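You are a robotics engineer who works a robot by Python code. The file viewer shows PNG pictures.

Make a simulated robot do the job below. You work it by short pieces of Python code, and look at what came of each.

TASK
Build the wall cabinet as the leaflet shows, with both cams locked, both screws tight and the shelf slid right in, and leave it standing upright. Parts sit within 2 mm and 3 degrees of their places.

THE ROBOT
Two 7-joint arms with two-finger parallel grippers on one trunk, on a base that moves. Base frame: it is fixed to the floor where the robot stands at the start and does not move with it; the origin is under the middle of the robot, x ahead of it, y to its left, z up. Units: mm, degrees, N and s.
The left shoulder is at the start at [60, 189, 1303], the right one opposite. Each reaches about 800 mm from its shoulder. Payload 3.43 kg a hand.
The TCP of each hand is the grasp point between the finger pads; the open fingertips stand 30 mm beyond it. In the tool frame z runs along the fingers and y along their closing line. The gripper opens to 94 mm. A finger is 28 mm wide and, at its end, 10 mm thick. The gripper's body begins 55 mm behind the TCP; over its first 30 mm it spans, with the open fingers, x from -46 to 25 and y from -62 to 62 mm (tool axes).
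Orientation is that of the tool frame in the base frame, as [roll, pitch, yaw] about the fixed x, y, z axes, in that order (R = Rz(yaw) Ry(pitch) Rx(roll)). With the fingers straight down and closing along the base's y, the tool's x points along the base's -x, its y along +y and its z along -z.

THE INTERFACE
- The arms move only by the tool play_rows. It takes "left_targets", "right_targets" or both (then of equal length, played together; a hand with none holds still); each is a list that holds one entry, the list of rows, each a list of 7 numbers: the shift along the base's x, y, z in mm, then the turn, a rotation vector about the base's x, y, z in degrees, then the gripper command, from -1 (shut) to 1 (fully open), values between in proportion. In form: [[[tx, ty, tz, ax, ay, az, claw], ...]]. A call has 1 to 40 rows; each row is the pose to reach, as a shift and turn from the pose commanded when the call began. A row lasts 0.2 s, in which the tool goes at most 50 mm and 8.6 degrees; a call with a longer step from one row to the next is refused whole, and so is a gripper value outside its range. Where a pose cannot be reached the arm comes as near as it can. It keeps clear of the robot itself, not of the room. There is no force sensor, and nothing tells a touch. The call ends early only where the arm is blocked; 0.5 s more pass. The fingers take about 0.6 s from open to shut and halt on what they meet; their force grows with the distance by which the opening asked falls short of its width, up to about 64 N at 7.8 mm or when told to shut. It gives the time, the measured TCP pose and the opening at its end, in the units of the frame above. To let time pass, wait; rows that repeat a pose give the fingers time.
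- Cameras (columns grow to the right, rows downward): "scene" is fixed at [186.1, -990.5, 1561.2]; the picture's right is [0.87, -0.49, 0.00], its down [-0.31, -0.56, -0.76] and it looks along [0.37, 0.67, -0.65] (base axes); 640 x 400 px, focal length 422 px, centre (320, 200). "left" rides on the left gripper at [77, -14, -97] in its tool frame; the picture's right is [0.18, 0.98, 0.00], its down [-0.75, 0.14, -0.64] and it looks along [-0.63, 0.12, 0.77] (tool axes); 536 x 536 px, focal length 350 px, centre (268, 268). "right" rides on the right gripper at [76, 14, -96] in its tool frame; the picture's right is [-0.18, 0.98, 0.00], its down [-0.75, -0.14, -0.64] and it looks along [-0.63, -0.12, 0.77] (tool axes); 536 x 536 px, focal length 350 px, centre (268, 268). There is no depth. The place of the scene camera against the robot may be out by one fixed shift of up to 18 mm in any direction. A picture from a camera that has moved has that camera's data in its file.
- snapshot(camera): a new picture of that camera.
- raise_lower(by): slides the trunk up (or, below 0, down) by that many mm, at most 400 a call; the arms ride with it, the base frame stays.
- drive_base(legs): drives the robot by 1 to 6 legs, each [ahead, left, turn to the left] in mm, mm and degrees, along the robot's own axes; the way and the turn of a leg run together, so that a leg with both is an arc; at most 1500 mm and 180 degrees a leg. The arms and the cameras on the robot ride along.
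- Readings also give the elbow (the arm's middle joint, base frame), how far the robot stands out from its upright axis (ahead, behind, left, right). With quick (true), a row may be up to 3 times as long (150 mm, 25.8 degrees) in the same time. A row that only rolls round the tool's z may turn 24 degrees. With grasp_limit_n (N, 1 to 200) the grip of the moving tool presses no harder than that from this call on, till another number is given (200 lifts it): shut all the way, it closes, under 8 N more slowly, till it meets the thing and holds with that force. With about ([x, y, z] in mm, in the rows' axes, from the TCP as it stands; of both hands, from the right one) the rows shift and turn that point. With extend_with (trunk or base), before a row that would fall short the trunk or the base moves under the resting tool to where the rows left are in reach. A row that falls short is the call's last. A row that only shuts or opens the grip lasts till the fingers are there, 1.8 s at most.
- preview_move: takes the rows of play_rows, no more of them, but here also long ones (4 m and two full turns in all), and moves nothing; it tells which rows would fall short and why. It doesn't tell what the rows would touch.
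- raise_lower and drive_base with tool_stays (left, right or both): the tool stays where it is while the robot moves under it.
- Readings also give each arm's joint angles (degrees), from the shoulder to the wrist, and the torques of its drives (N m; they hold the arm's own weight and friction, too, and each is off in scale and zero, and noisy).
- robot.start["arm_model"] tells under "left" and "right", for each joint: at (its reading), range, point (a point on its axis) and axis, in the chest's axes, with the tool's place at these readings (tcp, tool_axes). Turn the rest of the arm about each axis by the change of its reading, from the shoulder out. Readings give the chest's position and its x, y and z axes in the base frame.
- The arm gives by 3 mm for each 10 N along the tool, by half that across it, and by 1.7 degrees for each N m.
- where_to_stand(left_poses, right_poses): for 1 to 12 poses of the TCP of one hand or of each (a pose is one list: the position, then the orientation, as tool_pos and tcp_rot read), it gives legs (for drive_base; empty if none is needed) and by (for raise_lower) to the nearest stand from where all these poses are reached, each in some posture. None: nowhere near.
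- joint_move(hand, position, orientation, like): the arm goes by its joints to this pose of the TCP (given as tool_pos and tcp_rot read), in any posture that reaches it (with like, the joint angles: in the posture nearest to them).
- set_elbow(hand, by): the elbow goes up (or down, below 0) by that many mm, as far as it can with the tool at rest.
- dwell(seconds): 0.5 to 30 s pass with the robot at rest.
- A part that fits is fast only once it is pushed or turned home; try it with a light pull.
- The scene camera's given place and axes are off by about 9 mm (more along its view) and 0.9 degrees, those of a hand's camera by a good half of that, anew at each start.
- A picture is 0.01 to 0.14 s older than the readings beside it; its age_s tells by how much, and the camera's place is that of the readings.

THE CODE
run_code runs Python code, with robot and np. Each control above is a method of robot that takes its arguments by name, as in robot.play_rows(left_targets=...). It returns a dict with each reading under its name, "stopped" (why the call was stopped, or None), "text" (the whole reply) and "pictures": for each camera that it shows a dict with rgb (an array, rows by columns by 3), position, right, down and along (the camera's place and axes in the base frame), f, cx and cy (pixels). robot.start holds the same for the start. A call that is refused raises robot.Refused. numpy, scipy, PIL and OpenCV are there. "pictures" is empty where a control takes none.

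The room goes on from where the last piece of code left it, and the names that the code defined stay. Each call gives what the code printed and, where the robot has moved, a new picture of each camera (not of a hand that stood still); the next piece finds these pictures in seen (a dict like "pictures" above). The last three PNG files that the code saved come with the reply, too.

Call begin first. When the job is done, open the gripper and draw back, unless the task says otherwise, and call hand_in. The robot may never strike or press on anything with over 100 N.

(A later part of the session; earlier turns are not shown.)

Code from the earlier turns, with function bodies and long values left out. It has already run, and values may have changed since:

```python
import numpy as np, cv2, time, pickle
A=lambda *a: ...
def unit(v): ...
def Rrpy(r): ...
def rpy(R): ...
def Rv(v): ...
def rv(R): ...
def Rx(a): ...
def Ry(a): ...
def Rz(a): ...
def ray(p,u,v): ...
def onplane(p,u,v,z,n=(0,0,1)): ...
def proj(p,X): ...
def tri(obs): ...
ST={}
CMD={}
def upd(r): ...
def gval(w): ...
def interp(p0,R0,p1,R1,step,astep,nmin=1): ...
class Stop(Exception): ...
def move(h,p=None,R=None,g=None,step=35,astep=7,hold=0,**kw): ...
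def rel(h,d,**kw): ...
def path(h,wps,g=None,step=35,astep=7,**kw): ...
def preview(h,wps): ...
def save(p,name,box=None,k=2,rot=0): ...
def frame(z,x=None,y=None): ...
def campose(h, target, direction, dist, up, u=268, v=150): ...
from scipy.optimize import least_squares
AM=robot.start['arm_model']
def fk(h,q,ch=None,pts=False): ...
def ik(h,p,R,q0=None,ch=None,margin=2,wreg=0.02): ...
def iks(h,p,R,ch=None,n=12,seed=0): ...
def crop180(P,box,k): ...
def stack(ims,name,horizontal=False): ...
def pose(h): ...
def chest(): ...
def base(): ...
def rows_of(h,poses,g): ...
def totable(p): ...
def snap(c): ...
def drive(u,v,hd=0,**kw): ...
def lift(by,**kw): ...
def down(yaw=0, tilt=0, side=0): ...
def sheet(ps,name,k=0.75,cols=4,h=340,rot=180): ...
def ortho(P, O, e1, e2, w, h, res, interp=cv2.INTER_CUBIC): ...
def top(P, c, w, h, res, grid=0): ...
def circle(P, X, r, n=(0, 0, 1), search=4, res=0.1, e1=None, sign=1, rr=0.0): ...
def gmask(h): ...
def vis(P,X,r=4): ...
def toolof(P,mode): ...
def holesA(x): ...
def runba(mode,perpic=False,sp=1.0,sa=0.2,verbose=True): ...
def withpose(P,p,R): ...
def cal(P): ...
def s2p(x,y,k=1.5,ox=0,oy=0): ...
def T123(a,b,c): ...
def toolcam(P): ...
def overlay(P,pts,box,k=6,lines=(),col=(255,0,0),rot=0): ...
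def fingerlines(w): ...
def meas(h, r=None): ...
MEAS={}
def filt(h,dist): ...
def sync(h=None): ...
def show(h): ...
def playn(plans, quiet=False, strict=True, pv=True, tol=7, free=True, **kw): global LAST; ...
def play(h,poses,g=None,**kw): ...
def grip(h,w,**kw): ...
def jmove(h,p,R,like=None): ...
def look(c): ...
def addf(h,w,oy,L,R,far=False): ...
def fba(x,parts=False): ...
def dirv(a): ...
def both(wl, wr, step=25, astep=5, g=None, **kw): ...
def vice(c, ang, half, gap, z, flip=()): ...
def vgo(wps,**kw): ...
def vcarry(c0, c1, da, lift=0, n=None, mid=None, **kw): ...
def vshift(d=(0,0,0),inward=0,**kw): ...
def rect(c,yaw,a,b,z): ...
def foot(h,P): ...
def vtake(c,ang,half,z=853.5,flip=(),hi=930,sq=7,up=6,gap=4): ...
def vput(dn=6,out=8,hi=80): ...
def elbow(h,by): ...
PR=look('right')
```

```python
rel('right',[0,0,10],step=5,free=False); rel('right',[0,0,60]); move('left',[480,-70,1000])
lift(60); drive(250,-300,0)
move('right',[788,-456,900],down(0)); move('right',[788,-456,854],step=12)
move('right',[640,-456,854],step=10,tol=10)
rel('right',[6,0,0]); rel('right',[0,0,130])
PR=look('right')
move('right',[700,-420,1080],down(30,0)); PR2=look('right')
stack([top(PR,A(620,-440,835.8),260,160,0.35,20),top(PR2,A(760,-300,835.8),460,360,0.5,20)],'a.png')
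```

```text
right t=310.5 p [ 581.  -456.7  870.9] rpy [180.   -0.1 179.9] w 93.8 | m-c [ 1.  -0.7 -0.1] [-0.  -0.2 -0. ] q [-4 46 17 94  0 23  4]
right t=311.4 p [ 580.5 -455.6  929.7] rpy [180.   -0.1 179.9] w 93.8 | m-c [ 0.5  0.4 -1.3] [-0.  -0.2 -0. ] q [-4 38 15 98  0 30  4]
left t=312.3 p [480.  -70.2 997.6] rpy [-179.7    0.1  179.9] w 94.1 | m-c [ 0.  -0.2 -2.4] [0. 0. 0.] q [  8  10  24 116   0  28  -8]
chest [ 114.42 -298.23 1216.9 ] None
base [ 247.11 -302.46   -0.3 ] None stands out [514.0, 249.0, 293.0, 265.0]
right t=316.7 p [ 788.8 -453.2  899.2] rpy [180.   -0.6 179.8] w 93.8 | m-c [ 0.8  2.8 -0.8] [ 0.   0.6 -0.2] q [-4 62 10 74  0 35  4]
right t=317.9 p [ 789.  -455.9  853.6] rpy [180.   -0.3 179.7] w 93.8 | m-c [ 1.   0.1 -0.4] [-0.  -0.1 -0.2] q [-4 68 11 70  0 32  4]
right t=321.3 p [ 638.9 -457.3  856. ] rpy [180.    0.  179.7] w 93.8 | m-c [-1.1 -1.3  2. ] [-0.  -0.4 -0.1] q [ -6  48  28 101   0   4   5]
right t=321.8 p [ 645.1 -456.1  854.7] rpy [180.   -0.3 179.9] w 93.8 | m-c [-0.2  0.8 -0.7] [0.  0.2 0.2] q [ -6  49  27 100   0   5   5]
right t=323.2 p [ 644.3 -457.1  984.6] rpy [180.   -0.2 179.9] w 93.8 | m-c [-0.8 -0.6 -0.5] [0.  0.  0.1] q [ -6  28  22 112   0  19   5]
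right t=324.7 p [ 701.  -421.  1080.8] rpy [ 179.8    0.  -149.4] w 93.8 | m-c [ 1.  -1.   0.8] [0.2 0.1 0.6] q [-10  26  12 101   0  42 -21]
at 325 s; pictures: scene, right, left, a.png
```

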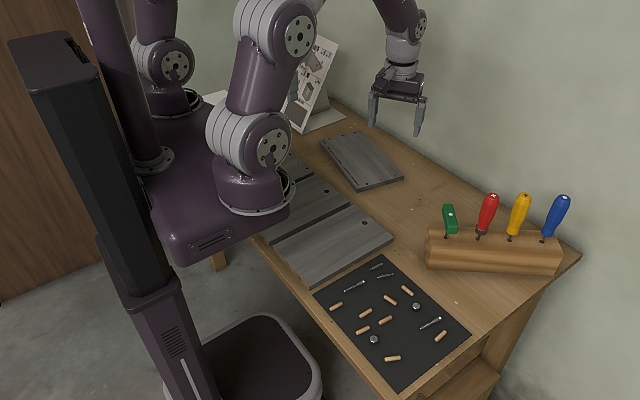

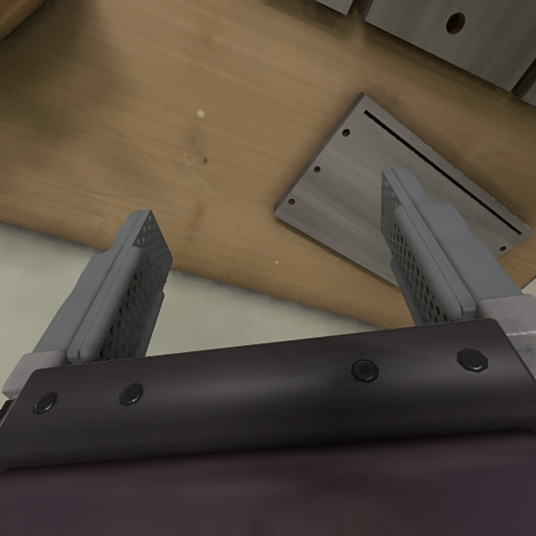

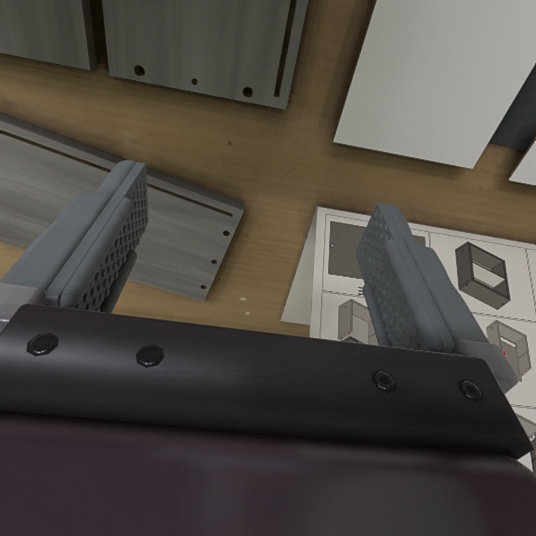

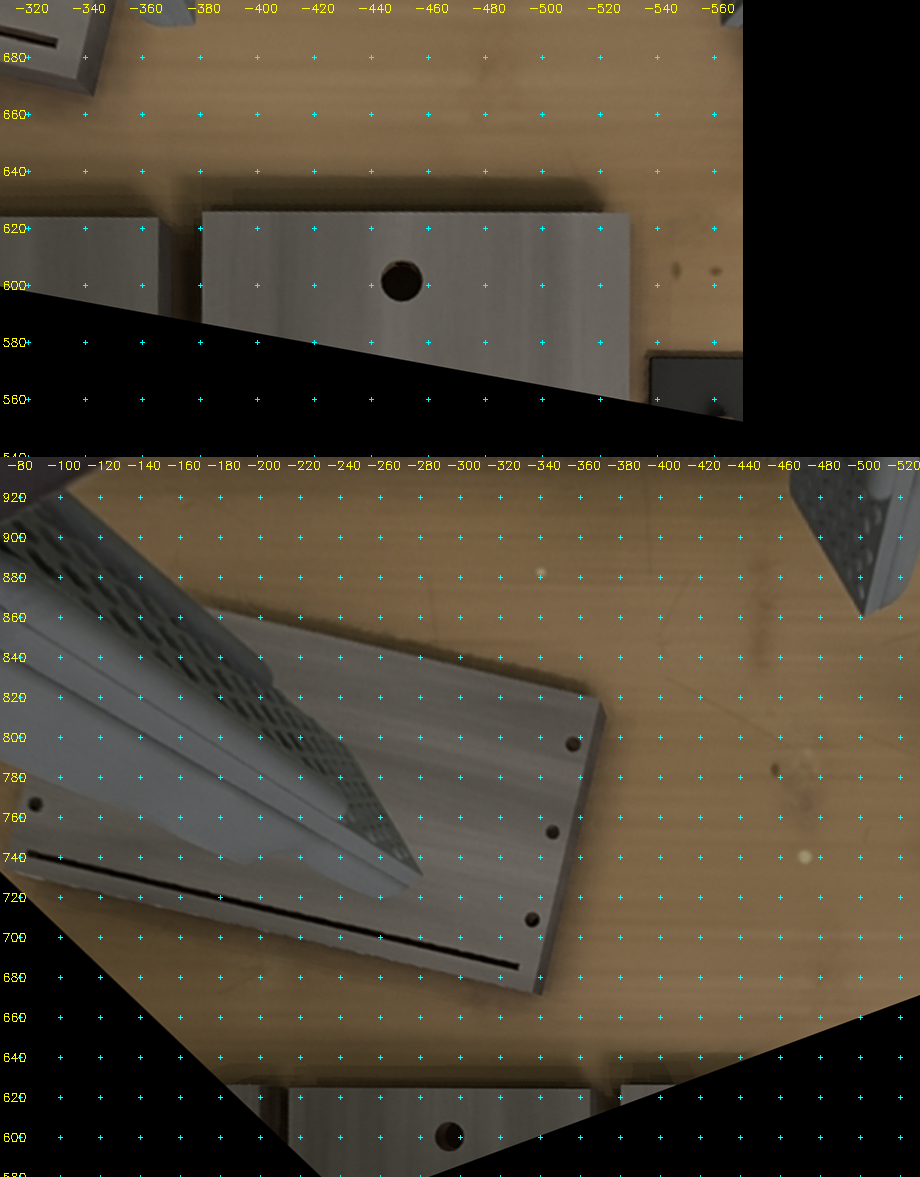

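```python
def drivehold(du,dv):
    keep={h:CMD[h] for h in CMD}; m0={h:pose(h)[0] for h in CMD}; b0=base()
    r=upd(robot.drive_base(legs=[[float(du),float(dv),0.0]]))
    d=(sum(pose(h)[0]-m0[h] for h in keep)+2*(base()-b0)*A(1,1,0))/4*A(1,1,0)
    for h in keep: CMD[h]=(keep[h][0]+d,keep[h][1]); MEAS[h]=pose(h)
    print(r['stopped'],'base',base(),'shift',d); return d
lift(70)
cB=A(776.5,-222.5); aB=77.0
V=vice(cB,aB,135,4,1050,('left',))
move('left',[640,-90,1070],V['left'][1]); move('right',[660,-380,1070],V['right'][1])
vgo([vice(cB,aB,135,4,930,('left',))])
PL=look('left'); PR=look('right')
stack([overlay(P,[],(0,0,536,340),1.5,[rect(cB,-13,150,270,835.8)]+foot(h,P),rot=180) for h,P in (('left',PL),('right',PR))],'a.png',True)
```

```text
chest [ 251.36 -299.06 1287.9 ] None
left t=329.0 p [ 640.9  -91.3 1070.2] rpy [ 179.8    0.  -103.2] w 94.1 | m-c [ 0.9 -1.3  0.2] [ 0.   0.2 -0.2] q [  4  20  29 109   0  22  73]
right t=331.0 p [ 658.3 -379.3 1069.9] rpy [-179.9    0.1 -103.5] w 93.8 | m-c [-1.7  0.7 -0.1] [ 0.1 -0.1 -0.5] q [-18  30  18 108   0  25 -59]
left t=333.2 p [809.7 -71.4 929.6] rpy [ 179.9   -0.1 -102.8] w 94.1 | m-c [-1.2  2.  -0.4] [-0.1  0.1  0.2] q [ 5 68 16 59  0 37 73]
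right t=333.2 p [ 743.7 -370.1  930.9] rpy [ 179.9   -0.1 -103. ] w 93.8 | m-c [1.6 1.5 0.9] [-0.1  0.1 -0. ] q [-16  61  15  78   0  25 -62]
at 333 s; pictures: scene, right, left, a.png
```

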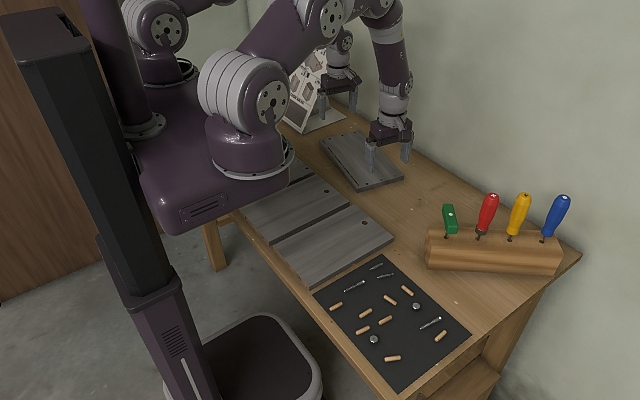

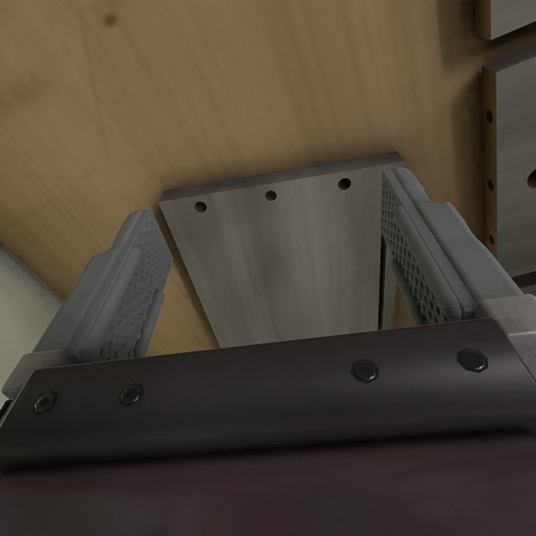

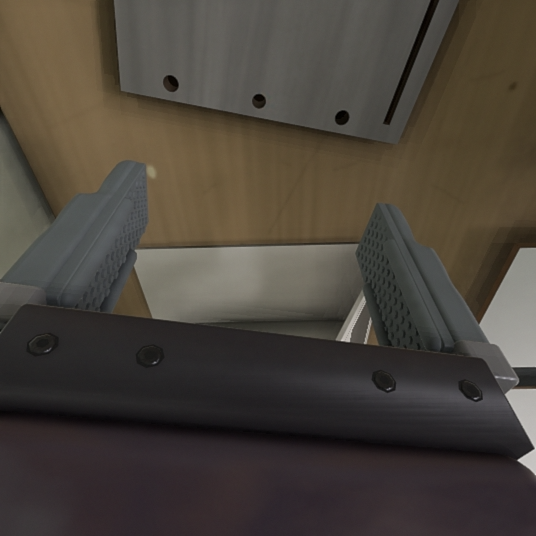

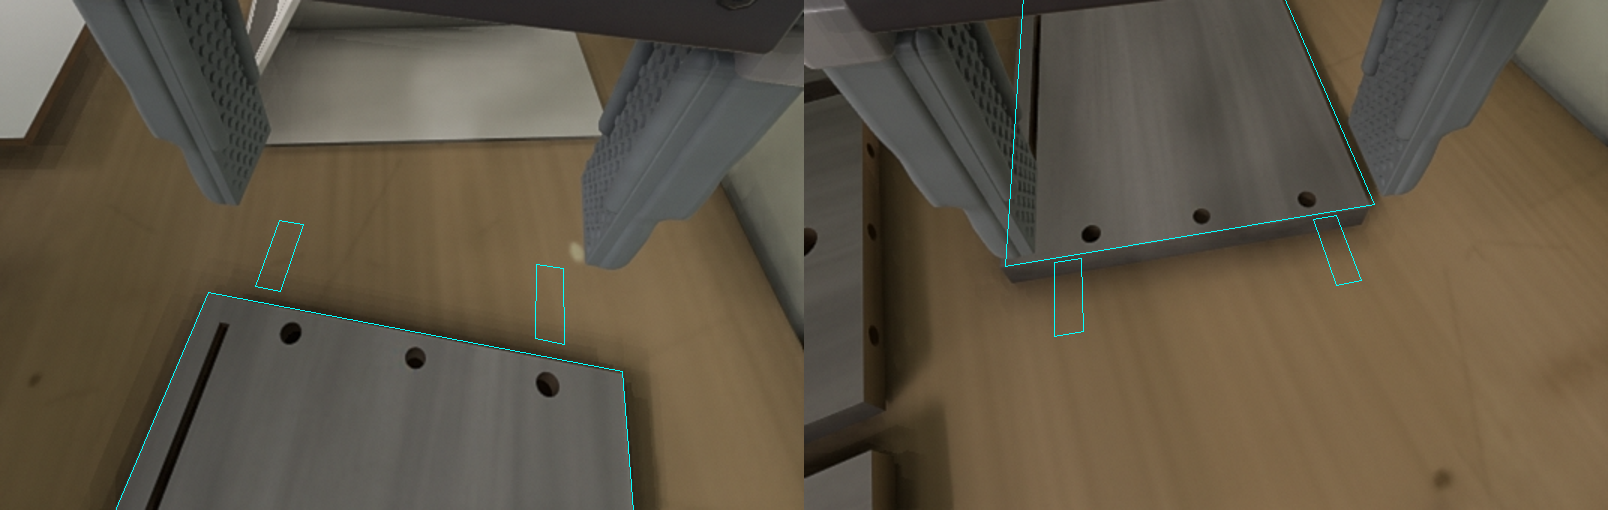

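```python
vtake(cB,aB,135,flip=('left',),sq=8,up=28)
vcarry(cB,(665,-230),0)
d=drivehold(-120,-100); c=A(665,-230,0)+d
vcarry(c,(545,-330),-77)
vput(dn=11,out=9,hi=80)
```

```text
left t=338.8 p [809.  -78.6 881.7] rpy [-180.     0.6 -103. ] w 94.1 | m-c [ 0.3  2.7 -0.1] [ 0.5 -0.1  0. ] q [ 4 76 15 53 -1 35 74]
right t=338.8 p [ 740.5 -368.2  880. ] rpy [ 179.8   -0.6 -103.1] w 93.8 | m-c [-3.1 -4.3 -1.6] [-0.5  0.3 -0.1] q [-16  70  16  71  -1  23 -60]
left t=341.0 p [699.7 -86.5 880.5] rpy [-179.6    0.5 -103.6] w 94.0 | m-c [ 2.5  2.2 -1.3] [ 0.3 -0.5 -0.6] q [ 4 57 32 78 -2 12 75]
right t=341.0 p [ 628.  -375.5  881.1] rpy [ 179.6   -0.4 -103.7] w 93.8 | m-c [-4.1 -4.  -0.5] [-0.3  0.5 -0.7] q [-20  56  29  92  -3   3 -54]
None base [ 131.28 -402.31   -0.4 ] shift [-116.6  -100.94   -0.  ]
NOTE ['stopped in row 21 (left hand): the arm was blocked; the commanded pose is now the measured one']
STOPPED stopped in row 21 (left hand): the arm was blocked; the commanded pose is now the measured one
left t=352.1 p [ 690.7 -317.7  881.7] rpy [-179.4   -0.2 -174. ] w 93.6 | m-c [ 0.9 11.9 -0.1] [-0.6  0.2  6. ] q [-11  76  11  55   1  38  17]
right t=352.1 p [ 398.2 -347.2  883.9] rpy [-179.6    0.1 -173.7] w 93.8 | m-c [ -1.5 -17.4   2.3] [-0.4 -0.1  6.3] q [-50  52  27 102  42  -1   1]
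Traceback (most recent call last):
  File "code45", line 5, in <module>
    vcarry(c,(545,-330),-77)
    ~~~~~~^^^^^^^^^^^^^^^^^^
Stop: stopped in row 21 (left hand): the arm was blocked; the commanded pose is now the measured one
at 352 s; pictures: scene, right, left
```

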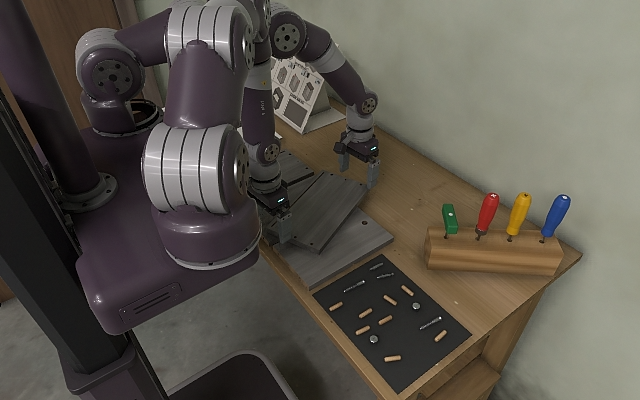

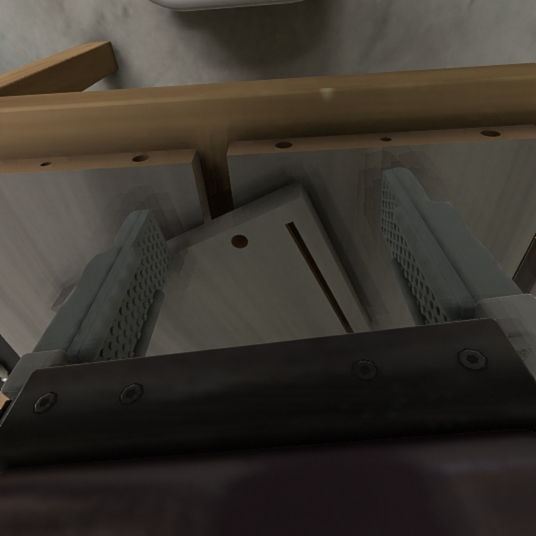

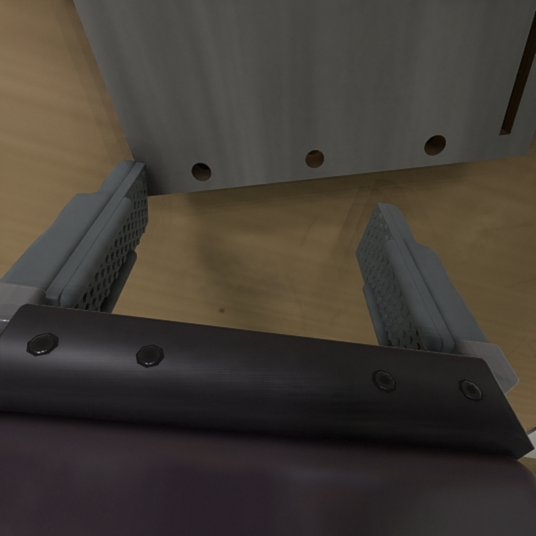

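```python
print(ST['left_joint torques'],ST['right_joint torques'],chest()[0])
vshift(inward=-5,step=3); vshift((0,0,40))
lift(60)
move('left',[560,-200,1080],down(0)); move('right',[450,-430,1080],down(0))
PL=look('left'); PR=look('right')
stack([top(PR,A(530,-350,851.8),400,380,0.45,20),top(PL,A(600,-250,835.8),400,300,0.45,20)],'a.png',True)
```

```text
[1.1, -15.43, -10.54, -4.26, -0.13, -0.14, 0.08] [0.26, -12.48, -4.84, -0.96, 0.06, 0.05, -0.01] [ 131.17 -399.98 1264.9 ]
left t=353.6 p [ 695.3 -315.   881.8] rpy [-179.5   -0.1 -173.9] w 93.6 | m-c [-0.4  2.3  0.1] [ 0.1 -0.1  0.1] q [-11  77  10  53   1  39  17]
right t=353.6 p [ 392.3 -348.   882.6] rpy [-179.6    0.1 -173.7] w 93.8 | m-c [-1.  -0.3 -1.3] [0. 0. 0.] q [-51  50  31 100  42  -1   2]
left t=354.5 p [ 693.7 -316.   922.3] rpy [-179.5   -0.1 -173.9] w 93.6 | m-c [-1.8 -0.   0.5] [ 0. -0.  0.] q [-11  70  12  59   1  40  17]
right t=354.5 p [ 393.  -348.7  922. ] rpy [-179.6    0.1 -173.7] w 93.8 | m-c [ 0.3 -0.8 -1.2] [0. 0. 0.] q [-51  51  15 114  43  -1   1]
chest [ 132.27 -400.02 1322.5 ] None
left t=357.5 p [ 559.1 -197.7 1078.5] rpy [-179.9    0.2  179.6] w 93.6 | m-c [-0.9  2.3 -1.5] [-0.1 -0.2 -0.4] q [  2  31  24 103   0  22  -2]
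PREVIEW right hand would fall short: row 3, 4, 5 (row 3: joint 5 at its end (1 is at the shoulder); short by 6.0 mm and 0.0 degrees; another posture of the arm reaches the last pose; with extend_with the robot looks for a place from which the rows are in reach)
Traceback (most recent call last):
  File "code46", line 5, in <module>
    move('left',[560,-200,1080],down(0)); move('right',[450,-430,1080],down(0))
                                          ~~~~^^^^^^^^^^^^^^^^^^^^^^^^^^^^^^^^^
Stop: preview
at 358 s; pictures: scene, right, left
```

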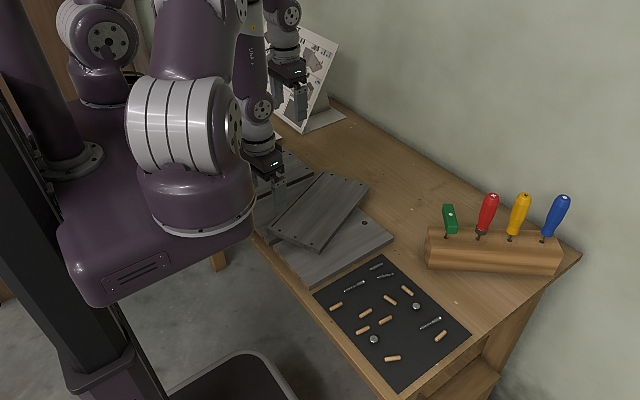

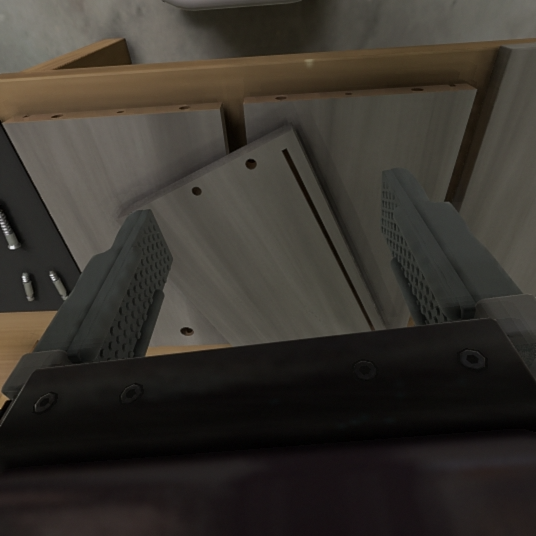

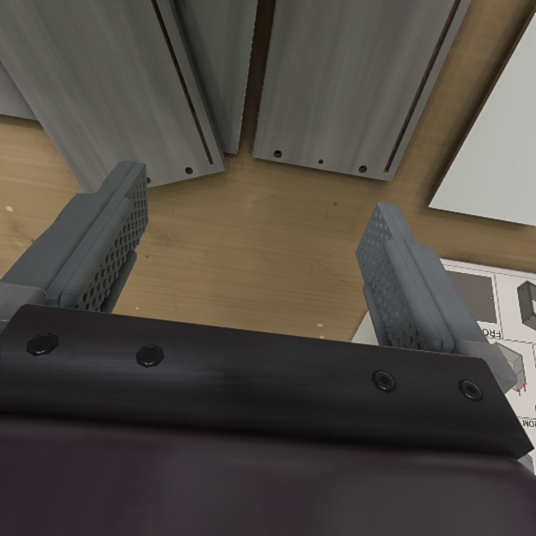

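```python
drive(60,-330,0)
q,e,ea=ik('right',A(450,-430,1100),down(0),[-15,25,30,95,0,30,15]); print(q,e,ea)
jmove('right',A(450,-430,1100),down(0),q)
move('left',[520,-200,1100],down(0))
PL=look('left'); PR=look('right')
stack([top(PR,A(530,-350,851.8),400,380,0.45,20),top(PL,A(600,-250,835.8),400,300,0.45,20)],'a.png',True)
```

```text
base [  61.27 -330.1    -0.4 ] None stands out [475.0, 265.0, 267.0, 280.0]
[-14.5   19.86  33.79 102.68   0.35  23.59  13.81] 0.0013801019709861705 0.00030912086054740034
right t=361.0 p [ 448.6 -431.3 1099.8] rpy [-180.    0. -180.] w 93.8 | m-c [-1.4 -1.3 -0.2] [-0.  0.  0.] q [-15  23  25 109   0  23  15]
left t=362.3 p [ 521.6 -201.2 1101.4] rpy [180.    0.1 179.8] w 93.6 | m-c [ 1.6 -1.2  1.4] [-0.  -0.1 -0.2] q [-8 35 16 98  0 30  8]
at 362 s; pictures: scene, right, left, a.png
```

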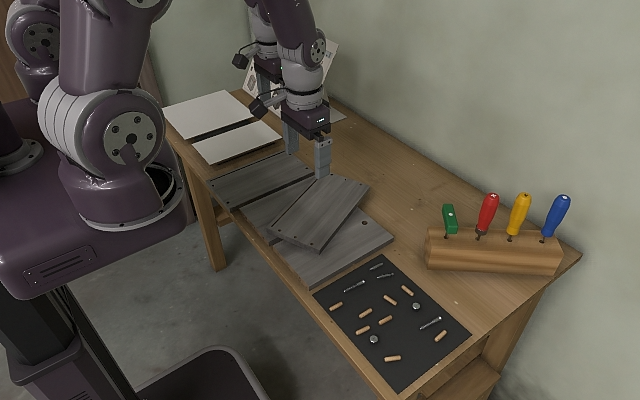

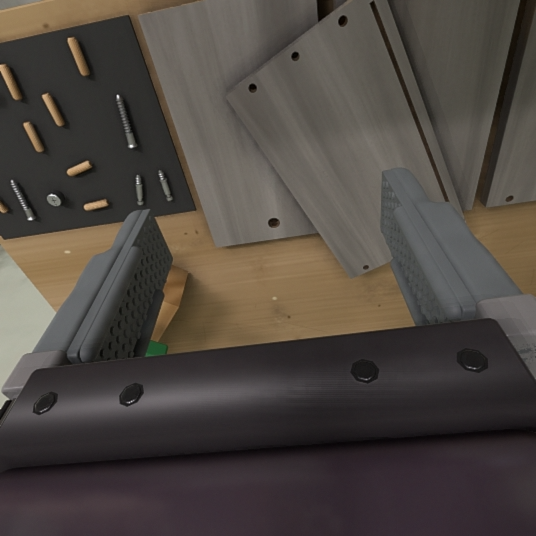

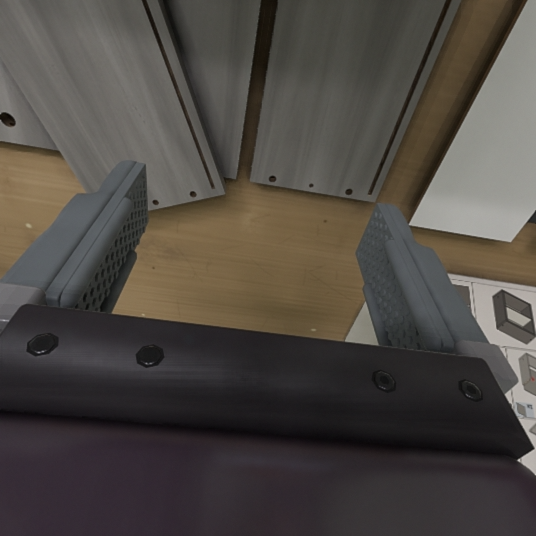

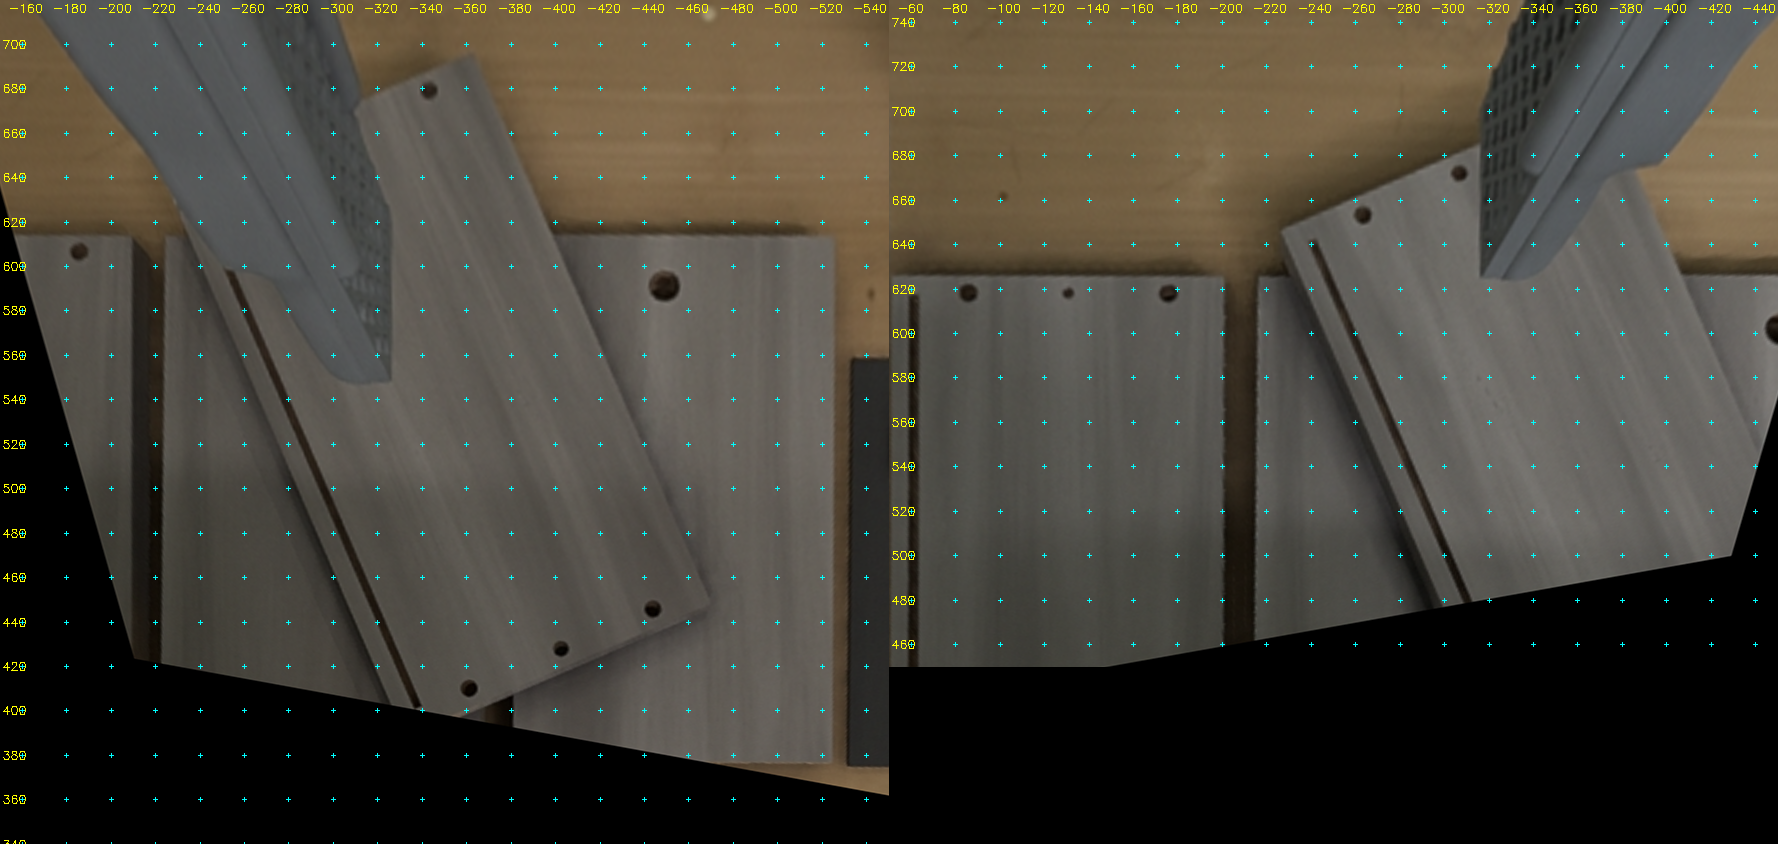

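```python
def j6range(h,p,R,ch=None):
    out=[]
    for q3 in (-15,0,15,30,45,60,75,90):
        rg=A(AM[h]['range']); q0=A(ST[h+'_joint angles']); q0[2]=q3; q0[4]=0
        def f(q):
            pp,RR=fk(h,q,ch); return np.r_[pp-p,rv(RR@R.T)*5,(q[2]-q3)*2,(q-q0)*0.01]
        s=least_squares(f,np.clip(q0,rg[:,0]+1,rg[:,1]-1),bounds=(rg[:,0],rg[:,1]),max_nfev=30)
        if np.linalg.norm(f(s.x)[:7])<2: out.append((q3,int(s.x[1]),int(s.x[5])))
    return out
drive(70,-385,0); lift(-130)
cB=A(542.6,-347.5)
V=vice(cB,113.4,75,4,960)
vgo([V])
print(j6range('right',A(465,-392,875),down(30)))
elbow('right',-40); elbow('left',-30)
```

```text
base [  66.17 -383.02   -0.5 ] None stands out [510.0, 264.0, 263.0, 272.0]
chest [  68.31 -384.39 1191.6 ] None
left t=371.0 p [ 505.  -262.9  960.3] rpy [-179.9   -0.1  113.2] w 93.6 | m-c [-0.7 -0.8  0.3] [ 0.1  0.1 -0.2] q [-10  32  20 102   0  26 -57]
right t=371.0 p [ 579.4 -431.2  960.7] rpy [-179.8   -0.1  -66.6] w 93.8 | m-c [-0.1  1.6  0.7] [-0.  -0.2  0. ] q [-18  46  16  78   0  40 -96]
[(-15, 64, 13), (0, 57, 13), (15, 49, 15), (30, 41, 17), (45, 34, 21), (60, 26, 26), (75, 20, 31), (90, 15, 38)]
None [419.3, -454.3, 1309.8] [-17.6, 30.0, 49.1, 49.8, 0.0, 50.9, -96.2]
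None [371.4, -190.5, 1386.8] [-9.7, 32.0, 12.9, 106.3, 0.0, 28.9, -56.6]
at 374 s; pictures: scene, right, left
```

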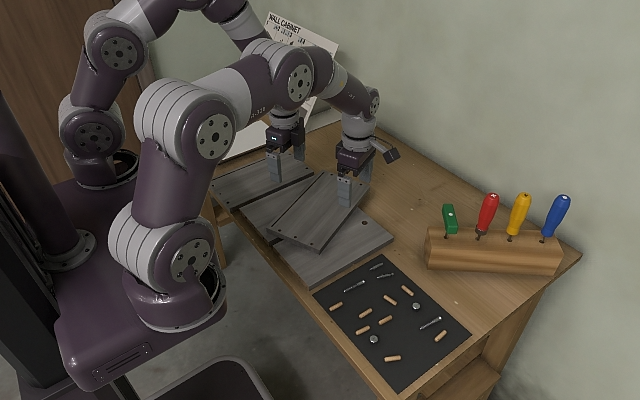

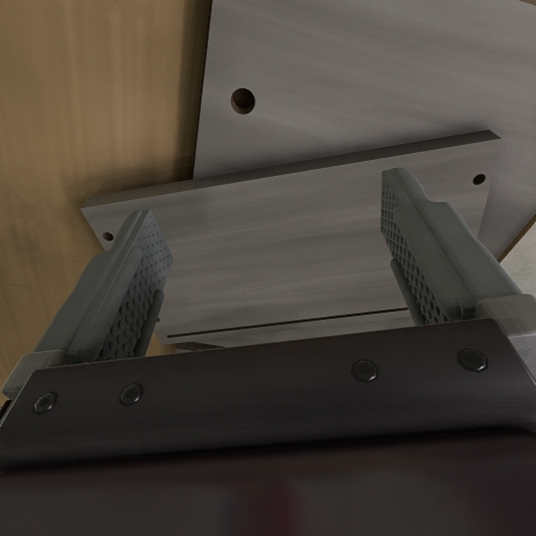

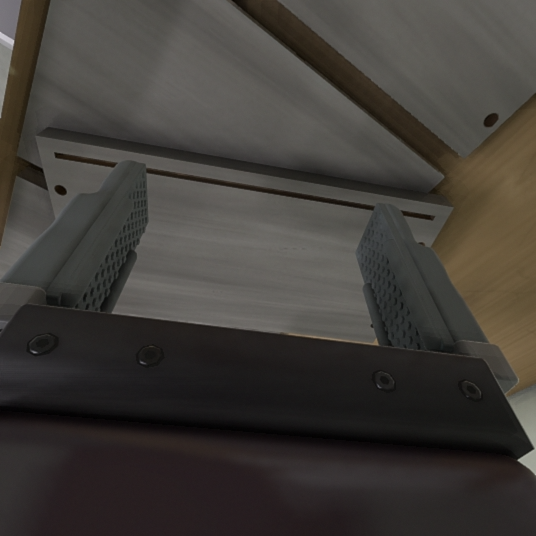

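```python
print(chest()[0])
def vtake(c,ang,half,z=853.5,flip=(),hi=930,sq=7,up=6,gap=4):
    vgo([vice(c,ang,half,gap,hi,flip)],quiet=True); vgo([vice(c,ang,half,gap,z+21,flip)],quiet=True); vgo([vice(c,ang,half,gap,z,flip)],step=10,quiet=True)
    vshift(inward=sq-4+gap,step=3.5,free=False,quiet=True); vshift((0,0,up),step=4,free=False)
vtake(cB,113.4,75,z=869.5,sq=7.5,up=5)
vcarry(cB,cB,-40); vcarry(cB,cB,-43.4)
vput(dn=5,out=9,hi=70)
PL=look('left'); PR=look('right')
stack([overlay(P,[],(0,0,536,340),1.5,[rect(cB,30,150,270,851.8)],rot=180) for P in (PL,PR)],'a.png',True)
```

```text
[  69.63 -383.55 1164.4 ]
left t=378.7 p [ 506.7 -266.1  872.3] rpy [179.9  -0.7 113.6] w 93.6 | m-c [-2.3  3.6 -2.3] [0.7 0.3 0.2] q [-11  45  18 100  -2  18 -53]
right t=378.7 p [ 576.8 -430.1  872.5] rpy [180.   -0.8 -66.4] w 93.8 | m-c [ 0.2 -3.6 -1.8] [-0.8 -0.3  0.2] q [-18  41  48  48  -1  42 -95]
left t=381.3 p [ 567.4 -263.7  873.4] rpy [-179.8   -0.2   73.3] w 93.6 | m-c [ 0.5  2.5 -1.2] [ 0.3  0.2 -0.1] q [ -8  52  13  87  -1  28 -97]
right t=381.3 p [ 517.1 -433.8  872.2] rpy [-180.    -0.9 -106.6] w 93.8 | m-c [-0.7 -4.  -2.1] [-0.9  0.3 -0. ] q [-21  29  57  61  -1  34 -52]
left t=384.3 p [ 619.6 -302.3  876.2] rpy [-179.9   -0.2   29.8] w 93.6 | m-c [3.5 2.8 1.6] [ 0.3 -0.1 -0.2] q [ -12   62    7   71    0   39 -138]
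right t=384.3 p [ 465.7 -390.3  872.6] rpy [-179.9   -0.8 -150.2] w 93.8 | m-c [-2.3  0.  -1.7] [-0.5  0.7 -0.2] q [-29  23  60  67   0  30  -1]
left t=386.9 p [ 624.3 -301.   942.3] rpy [180.   -0.1  29.7] w 93.6 | m-c [ 0.2 -0.7  1.5] [ 0.1 -0.1 -0.2] q [ -12   55    5   73    0   47 -138]
right t=386.9 p [ 459.5 -393.5  939.5] rpy [-179.9    0.  -150.1] w 93.8 | m-c [-1.   0.8 -0.6] [-0.  -0.  -0.1] q [-29  11  59  75   0  36  -1]
at 387 s; pictures: scene, right, left, a.png
```

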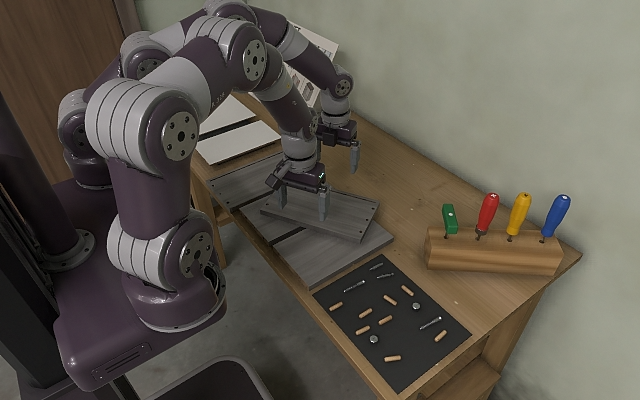

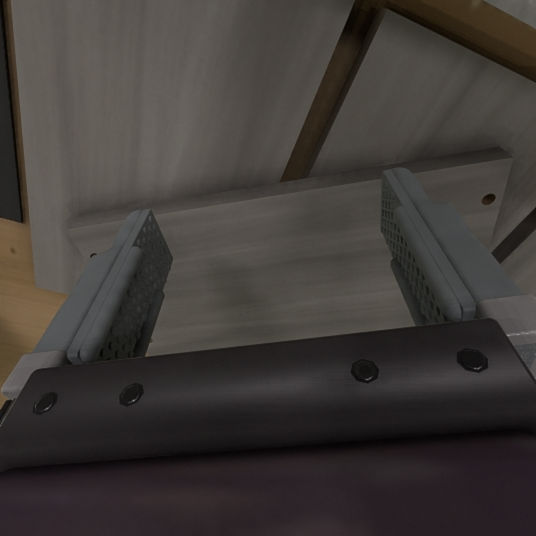

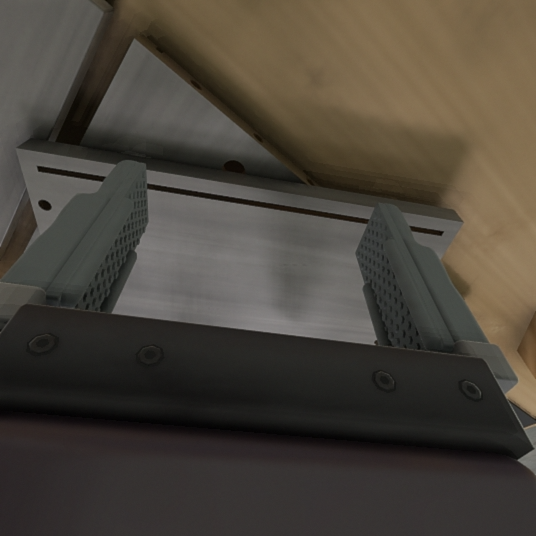

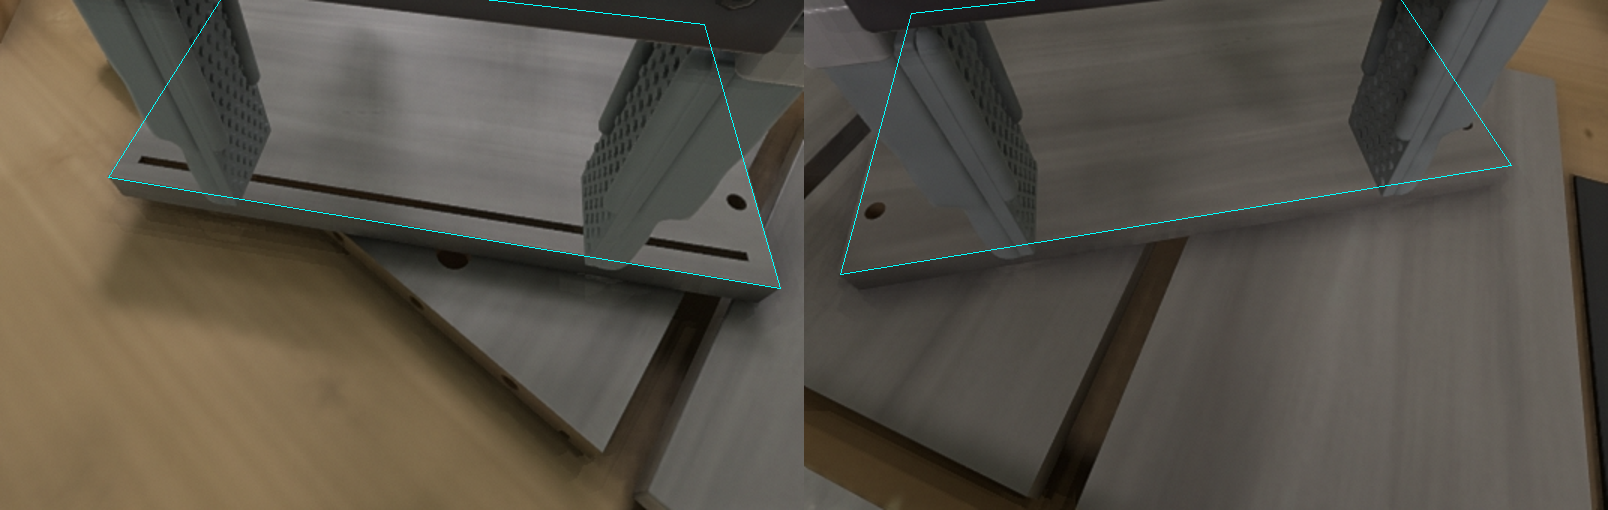

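```python
both([([600,-220,960],down(-110)),(vice(cB,120,135,4,960)['left'][0],down(-60))],[([500,-470,960],down(0)),(vice(cB,120,135,4,960)['right'][0],down(-60))])
drive(80,-345,0)
vtake(cB,120,135,z=869.5,sq=8,up=5,flip=('right',),hi=940)
vcarry(cB,(560,-360),-30)
d=drivehold(150,-20); c=A(560,-360,0)+d
vcarry(c,(730,-385),0)
vput(dn=21,out=9,hi=90)
PL=look('left'); PR=look('right')
stack([overlay(P,[],(0,0,536,340),1.5,[rect((730,-385),0,150,270,835.8)],rot=180) for P in (PL,PR)],'a.png',True)
```

```text
left t=392.2 p [ 467.8 -215.4  957.9] rpy [179.9   0.3 120.2] w 93.6 | m-c [ 1.7 -0.4 -2.1] [-0.2 -0.2  0.2] q [ -3  24  22 112   0  22 -57]
right t=392.2 p [ 618.2 -480.1  959. ] rpy [180.   -0.4 120.2] w 93.8 | m-c [-0.9 -0.1 -1. ] [0.3 0.2 0.2] q [-11  40  33  54   0  52  70]
base [  79.41 -343.05   -0.7 ] None stands out [612.0, 258.0, 260.0, 267.0]
left t=400.4 p [ 468.1 -217.7  872.9] rpy [-179.7   -0.9  120.1] w 93.6 | m-c [-2.6  4.  -1. ] [0.6 0.6 0.1] q [-10  35  28 106  -2  11 -47]
right t=400.4 p [ 616.8 -476.6  873.4] rpy [180.    0.6 120.2] w 93.8 | m-c [ 1.3 -3.3 -1.1] [-0.5 -0.4  0.1] q [-8 46 37 56 -1 40 68]
left t=402.4 p [ 561.4 -210.9  872.6] rpy [-179.4   -0.3   89.8] w 93.6 | m-c [ 0.9  4.1 -1.3] [ 0.2  0.5 -0.2] q [ -7  47  20  88  -1  26 -82]
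right t=402.4 p [ 558.5 -507.9  873.2] rpy [179.8   0.6  89.9] w 93.8 | m-c [-1.8 -2.5 -1.3] [-0.6 -0.2 -0.2] q [-4 34 46 69 -1 30 95]
None base [ 230.76 -371.47   -0.6 ] shift [151.25 -24.15  -0.  ]
left t=408.7 p [ 730.8 -231.2  873.2] rpy [-179.4   -0.4   89.8] w 93.6 | m-c [ 0.2  8.8 -0.7] [ 0.3  0.5 -0.2] q [ -7  50  18  84  -1  29 -82]
right t=408.7 p [ 729.9 -528.7  873.2] rpy [179.8   0.7  89.9] w 93.8 | m-c [-0.4  1.7 -1.3] [-0.7 -0.2 -0.2] q [-4 38 44 65 -1 34 95]
DEVIATION 8.749588214415176 0.6418393187028851
left t=410.2 p [ 729.6 -231.4  852.8] rpy [-179.5   -0.6   90. ] w 93.6 | m-c [-1.   8.7 -0.1] [ 0.5  0.4 -0. ] q [ -7  53  19  82  -1  28 -82]
Traceback (most recent call last):
  File "code50", line 8, in <module>
    vput(dn=21,out=9,hi=90)
    ~~~~^^^^^^^^^^^^^^^^^^^
  File "code36", line 7, in vput
    vshift((0,0,-dn),step=4,free=False,quiet=True); vshift(inward=-out,step=4,quiet=True); vshift((0,0,hi))
    ~~~~~~^^^^^^^^^^^^^^^^^^^^^^^^^^^^^^^^^^^^^^^^
Stop: deviation
at 410 s; pictures: scene, right, left
```

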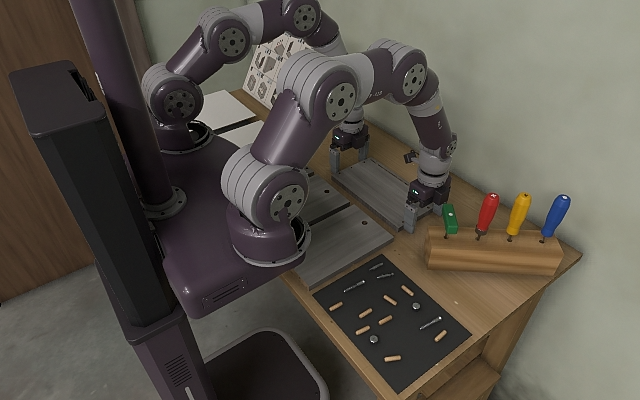

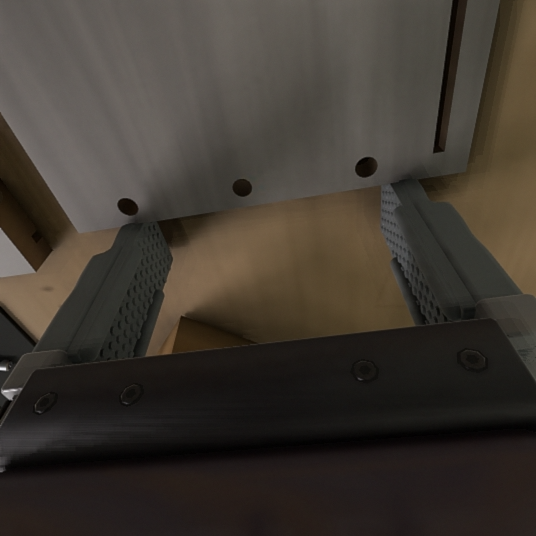

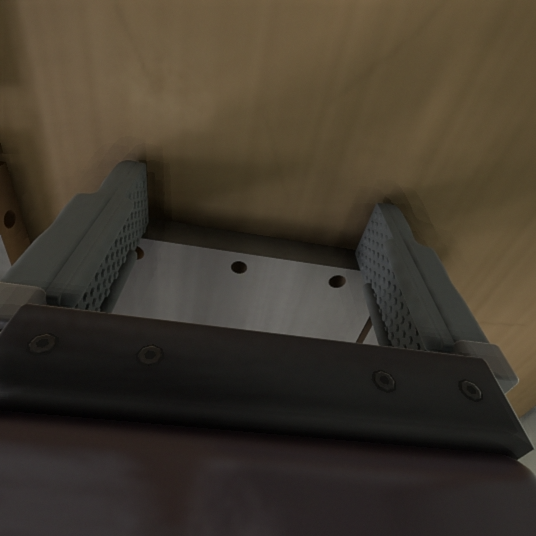

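```python
for h in CMD: CMD[h]=(CMD[h][0]+A(0,5,0),CMD[h][1])
vshift(inward=-8,step=4); vshift((0,0,130))
both([([640,-200,1020],down(-45))],[([640,-440,1020],down(-45))])
drive(30,-400,0)
ch=chest(); print(ch[0])
for H in (A(430,-400,980),A(460,-400,960)):
  for tg in (45,50):
    Rg=down(-90,-tg); Rr=down(-90,90-tg)
    print(H,tg,'giver',ik('right',H-Rg@A(30,0,27),Rg,[0,30,30,90,-60,40,150])[0].round(),ik('right',H-Rg@A(30,0,27),Rg,[0,30,30,90,60,40,30]),'recv',ik('left',H-Rr@A(0,0,30),Rr,[0,30,30,90,-60,40,150]))
```

```text
left t=411.5 p [ 729.5 -227.7  853. ] rpy [-179.9    0.1   89.9] w 93.6 | m-c [-1.  -0.7  0.1] [-0.2 -0.  -0.2] q [ -6  52  19  82   0  26 -84]
right t=411.5 p [ 730.  -532.9  853.1] rpy [-179.9    0.    90.1] w 93.8 | m-c [-0.2  0.5 -0.4] [-0.  0.  0.] q [-3 41 44 63  0 32 93]
left t=413.2 p [ 726.3 -225.   982.5] rpy [-179.9    0.1   89.9] w 93.6 | m-c [-3.9  2.3 -0.4] [-0.1 -0.  -0.1] q [ -6  36  15  90   0  40 -84]
right t=413.2 p [ 727.7 -532.   983.2] rpy [180.    0.   90.1] w 93.8 | m-c [-2.5  1.2 -0.1] [-0.  -0.1  0. ] q [-4 24 39 72  0 45 93]
left t=415.7 p [ 642.4 -202.5 1021.4] rpy [179.6  -0.3 134.8] w 93.6 | m-c [ 2.4 -2.5  1.4] [ 0.5 -0.1 -0.2] q [ -4  17  19 109  -1  35 -40]
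right t=415.7 p [ 641.7 -441.4 1019.4] rpy [-179.8    0.2  135. ] w 93.8 | m-c [ 1.7 -1.4 -0.6] [-0.3  0.  -0. ] q [-19   7  43  88   0  42  64]
base [  32.42 -397.46    0.4 ] None stands out [466.0, 263.0, 264.0, 271.0]
[  33.03 -396.62 1168.9 ]
[ 430. -400.  980.] 45 giver [ 1.  2. 73. 74. 63. 53. 40.] (array([  0.96,  22.49,  36.79, 101.61,  71.66,  48.28,  25.9 ]), np.float64(0.002281547138168696), np.float64(0.0005855173435193596)) recv (array([ -5.23,  47.97, -12.3 , 142.33, 104.53,  47.02, 170.  ]), np.float64(37.1430287622598), np.float64(9.824454435434127))
[ 430. -400.  980.] 50 giver [ 3. 24. 40. 99. 74. 53. 22.] (array([ 2.95, 24.78, 38.23, 99.87, 74.08, 52.87, 21.55]), np.float64(0.0023602973087664225), np.float64(0.0007071919678718727)) recv (array([ -8.06,  45.6 , -12.3 , 143.2 , 107.8 ,  41.71, 170.  ]), np.float64(39.398497488837215), np.float64(10.539483504734628))
[ 460. -400.  960.] 45 giver [ 1. 12. 68. 68. 63. 53. 40.] (array([ 0.92, 29.87, 34.85, 94.4 , 70.21, 48.85, 28.15]), np.float64(0.0010744475891303461), np.float64(0.00037851316615759314)) recv (array([ -5.06,  52.6 , -12.3 , 136.48, 104.78,  46.62, 170.  ]), np.float64(39.43028852003795), np.float64(11.002565980662707))
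[ 460. -400.  960.] 50 giver [ 3. 35. 30. 97. 74. 53. 22.] (array([ 2.75, 35.37, 30.05, 96.75, 73.75, 53.  , 22.42]), np.float64(0.003801524135905077), np.float64(0.0032836553464894065)) recv (array([ -7.68,  50.29, -12.3 , 137.37, 107.78,  41.25, 170.  ]), np.float64(40.96923008067527), np.float64(11.591903054774251))
at 418 s; pictures: scene, right, left
```

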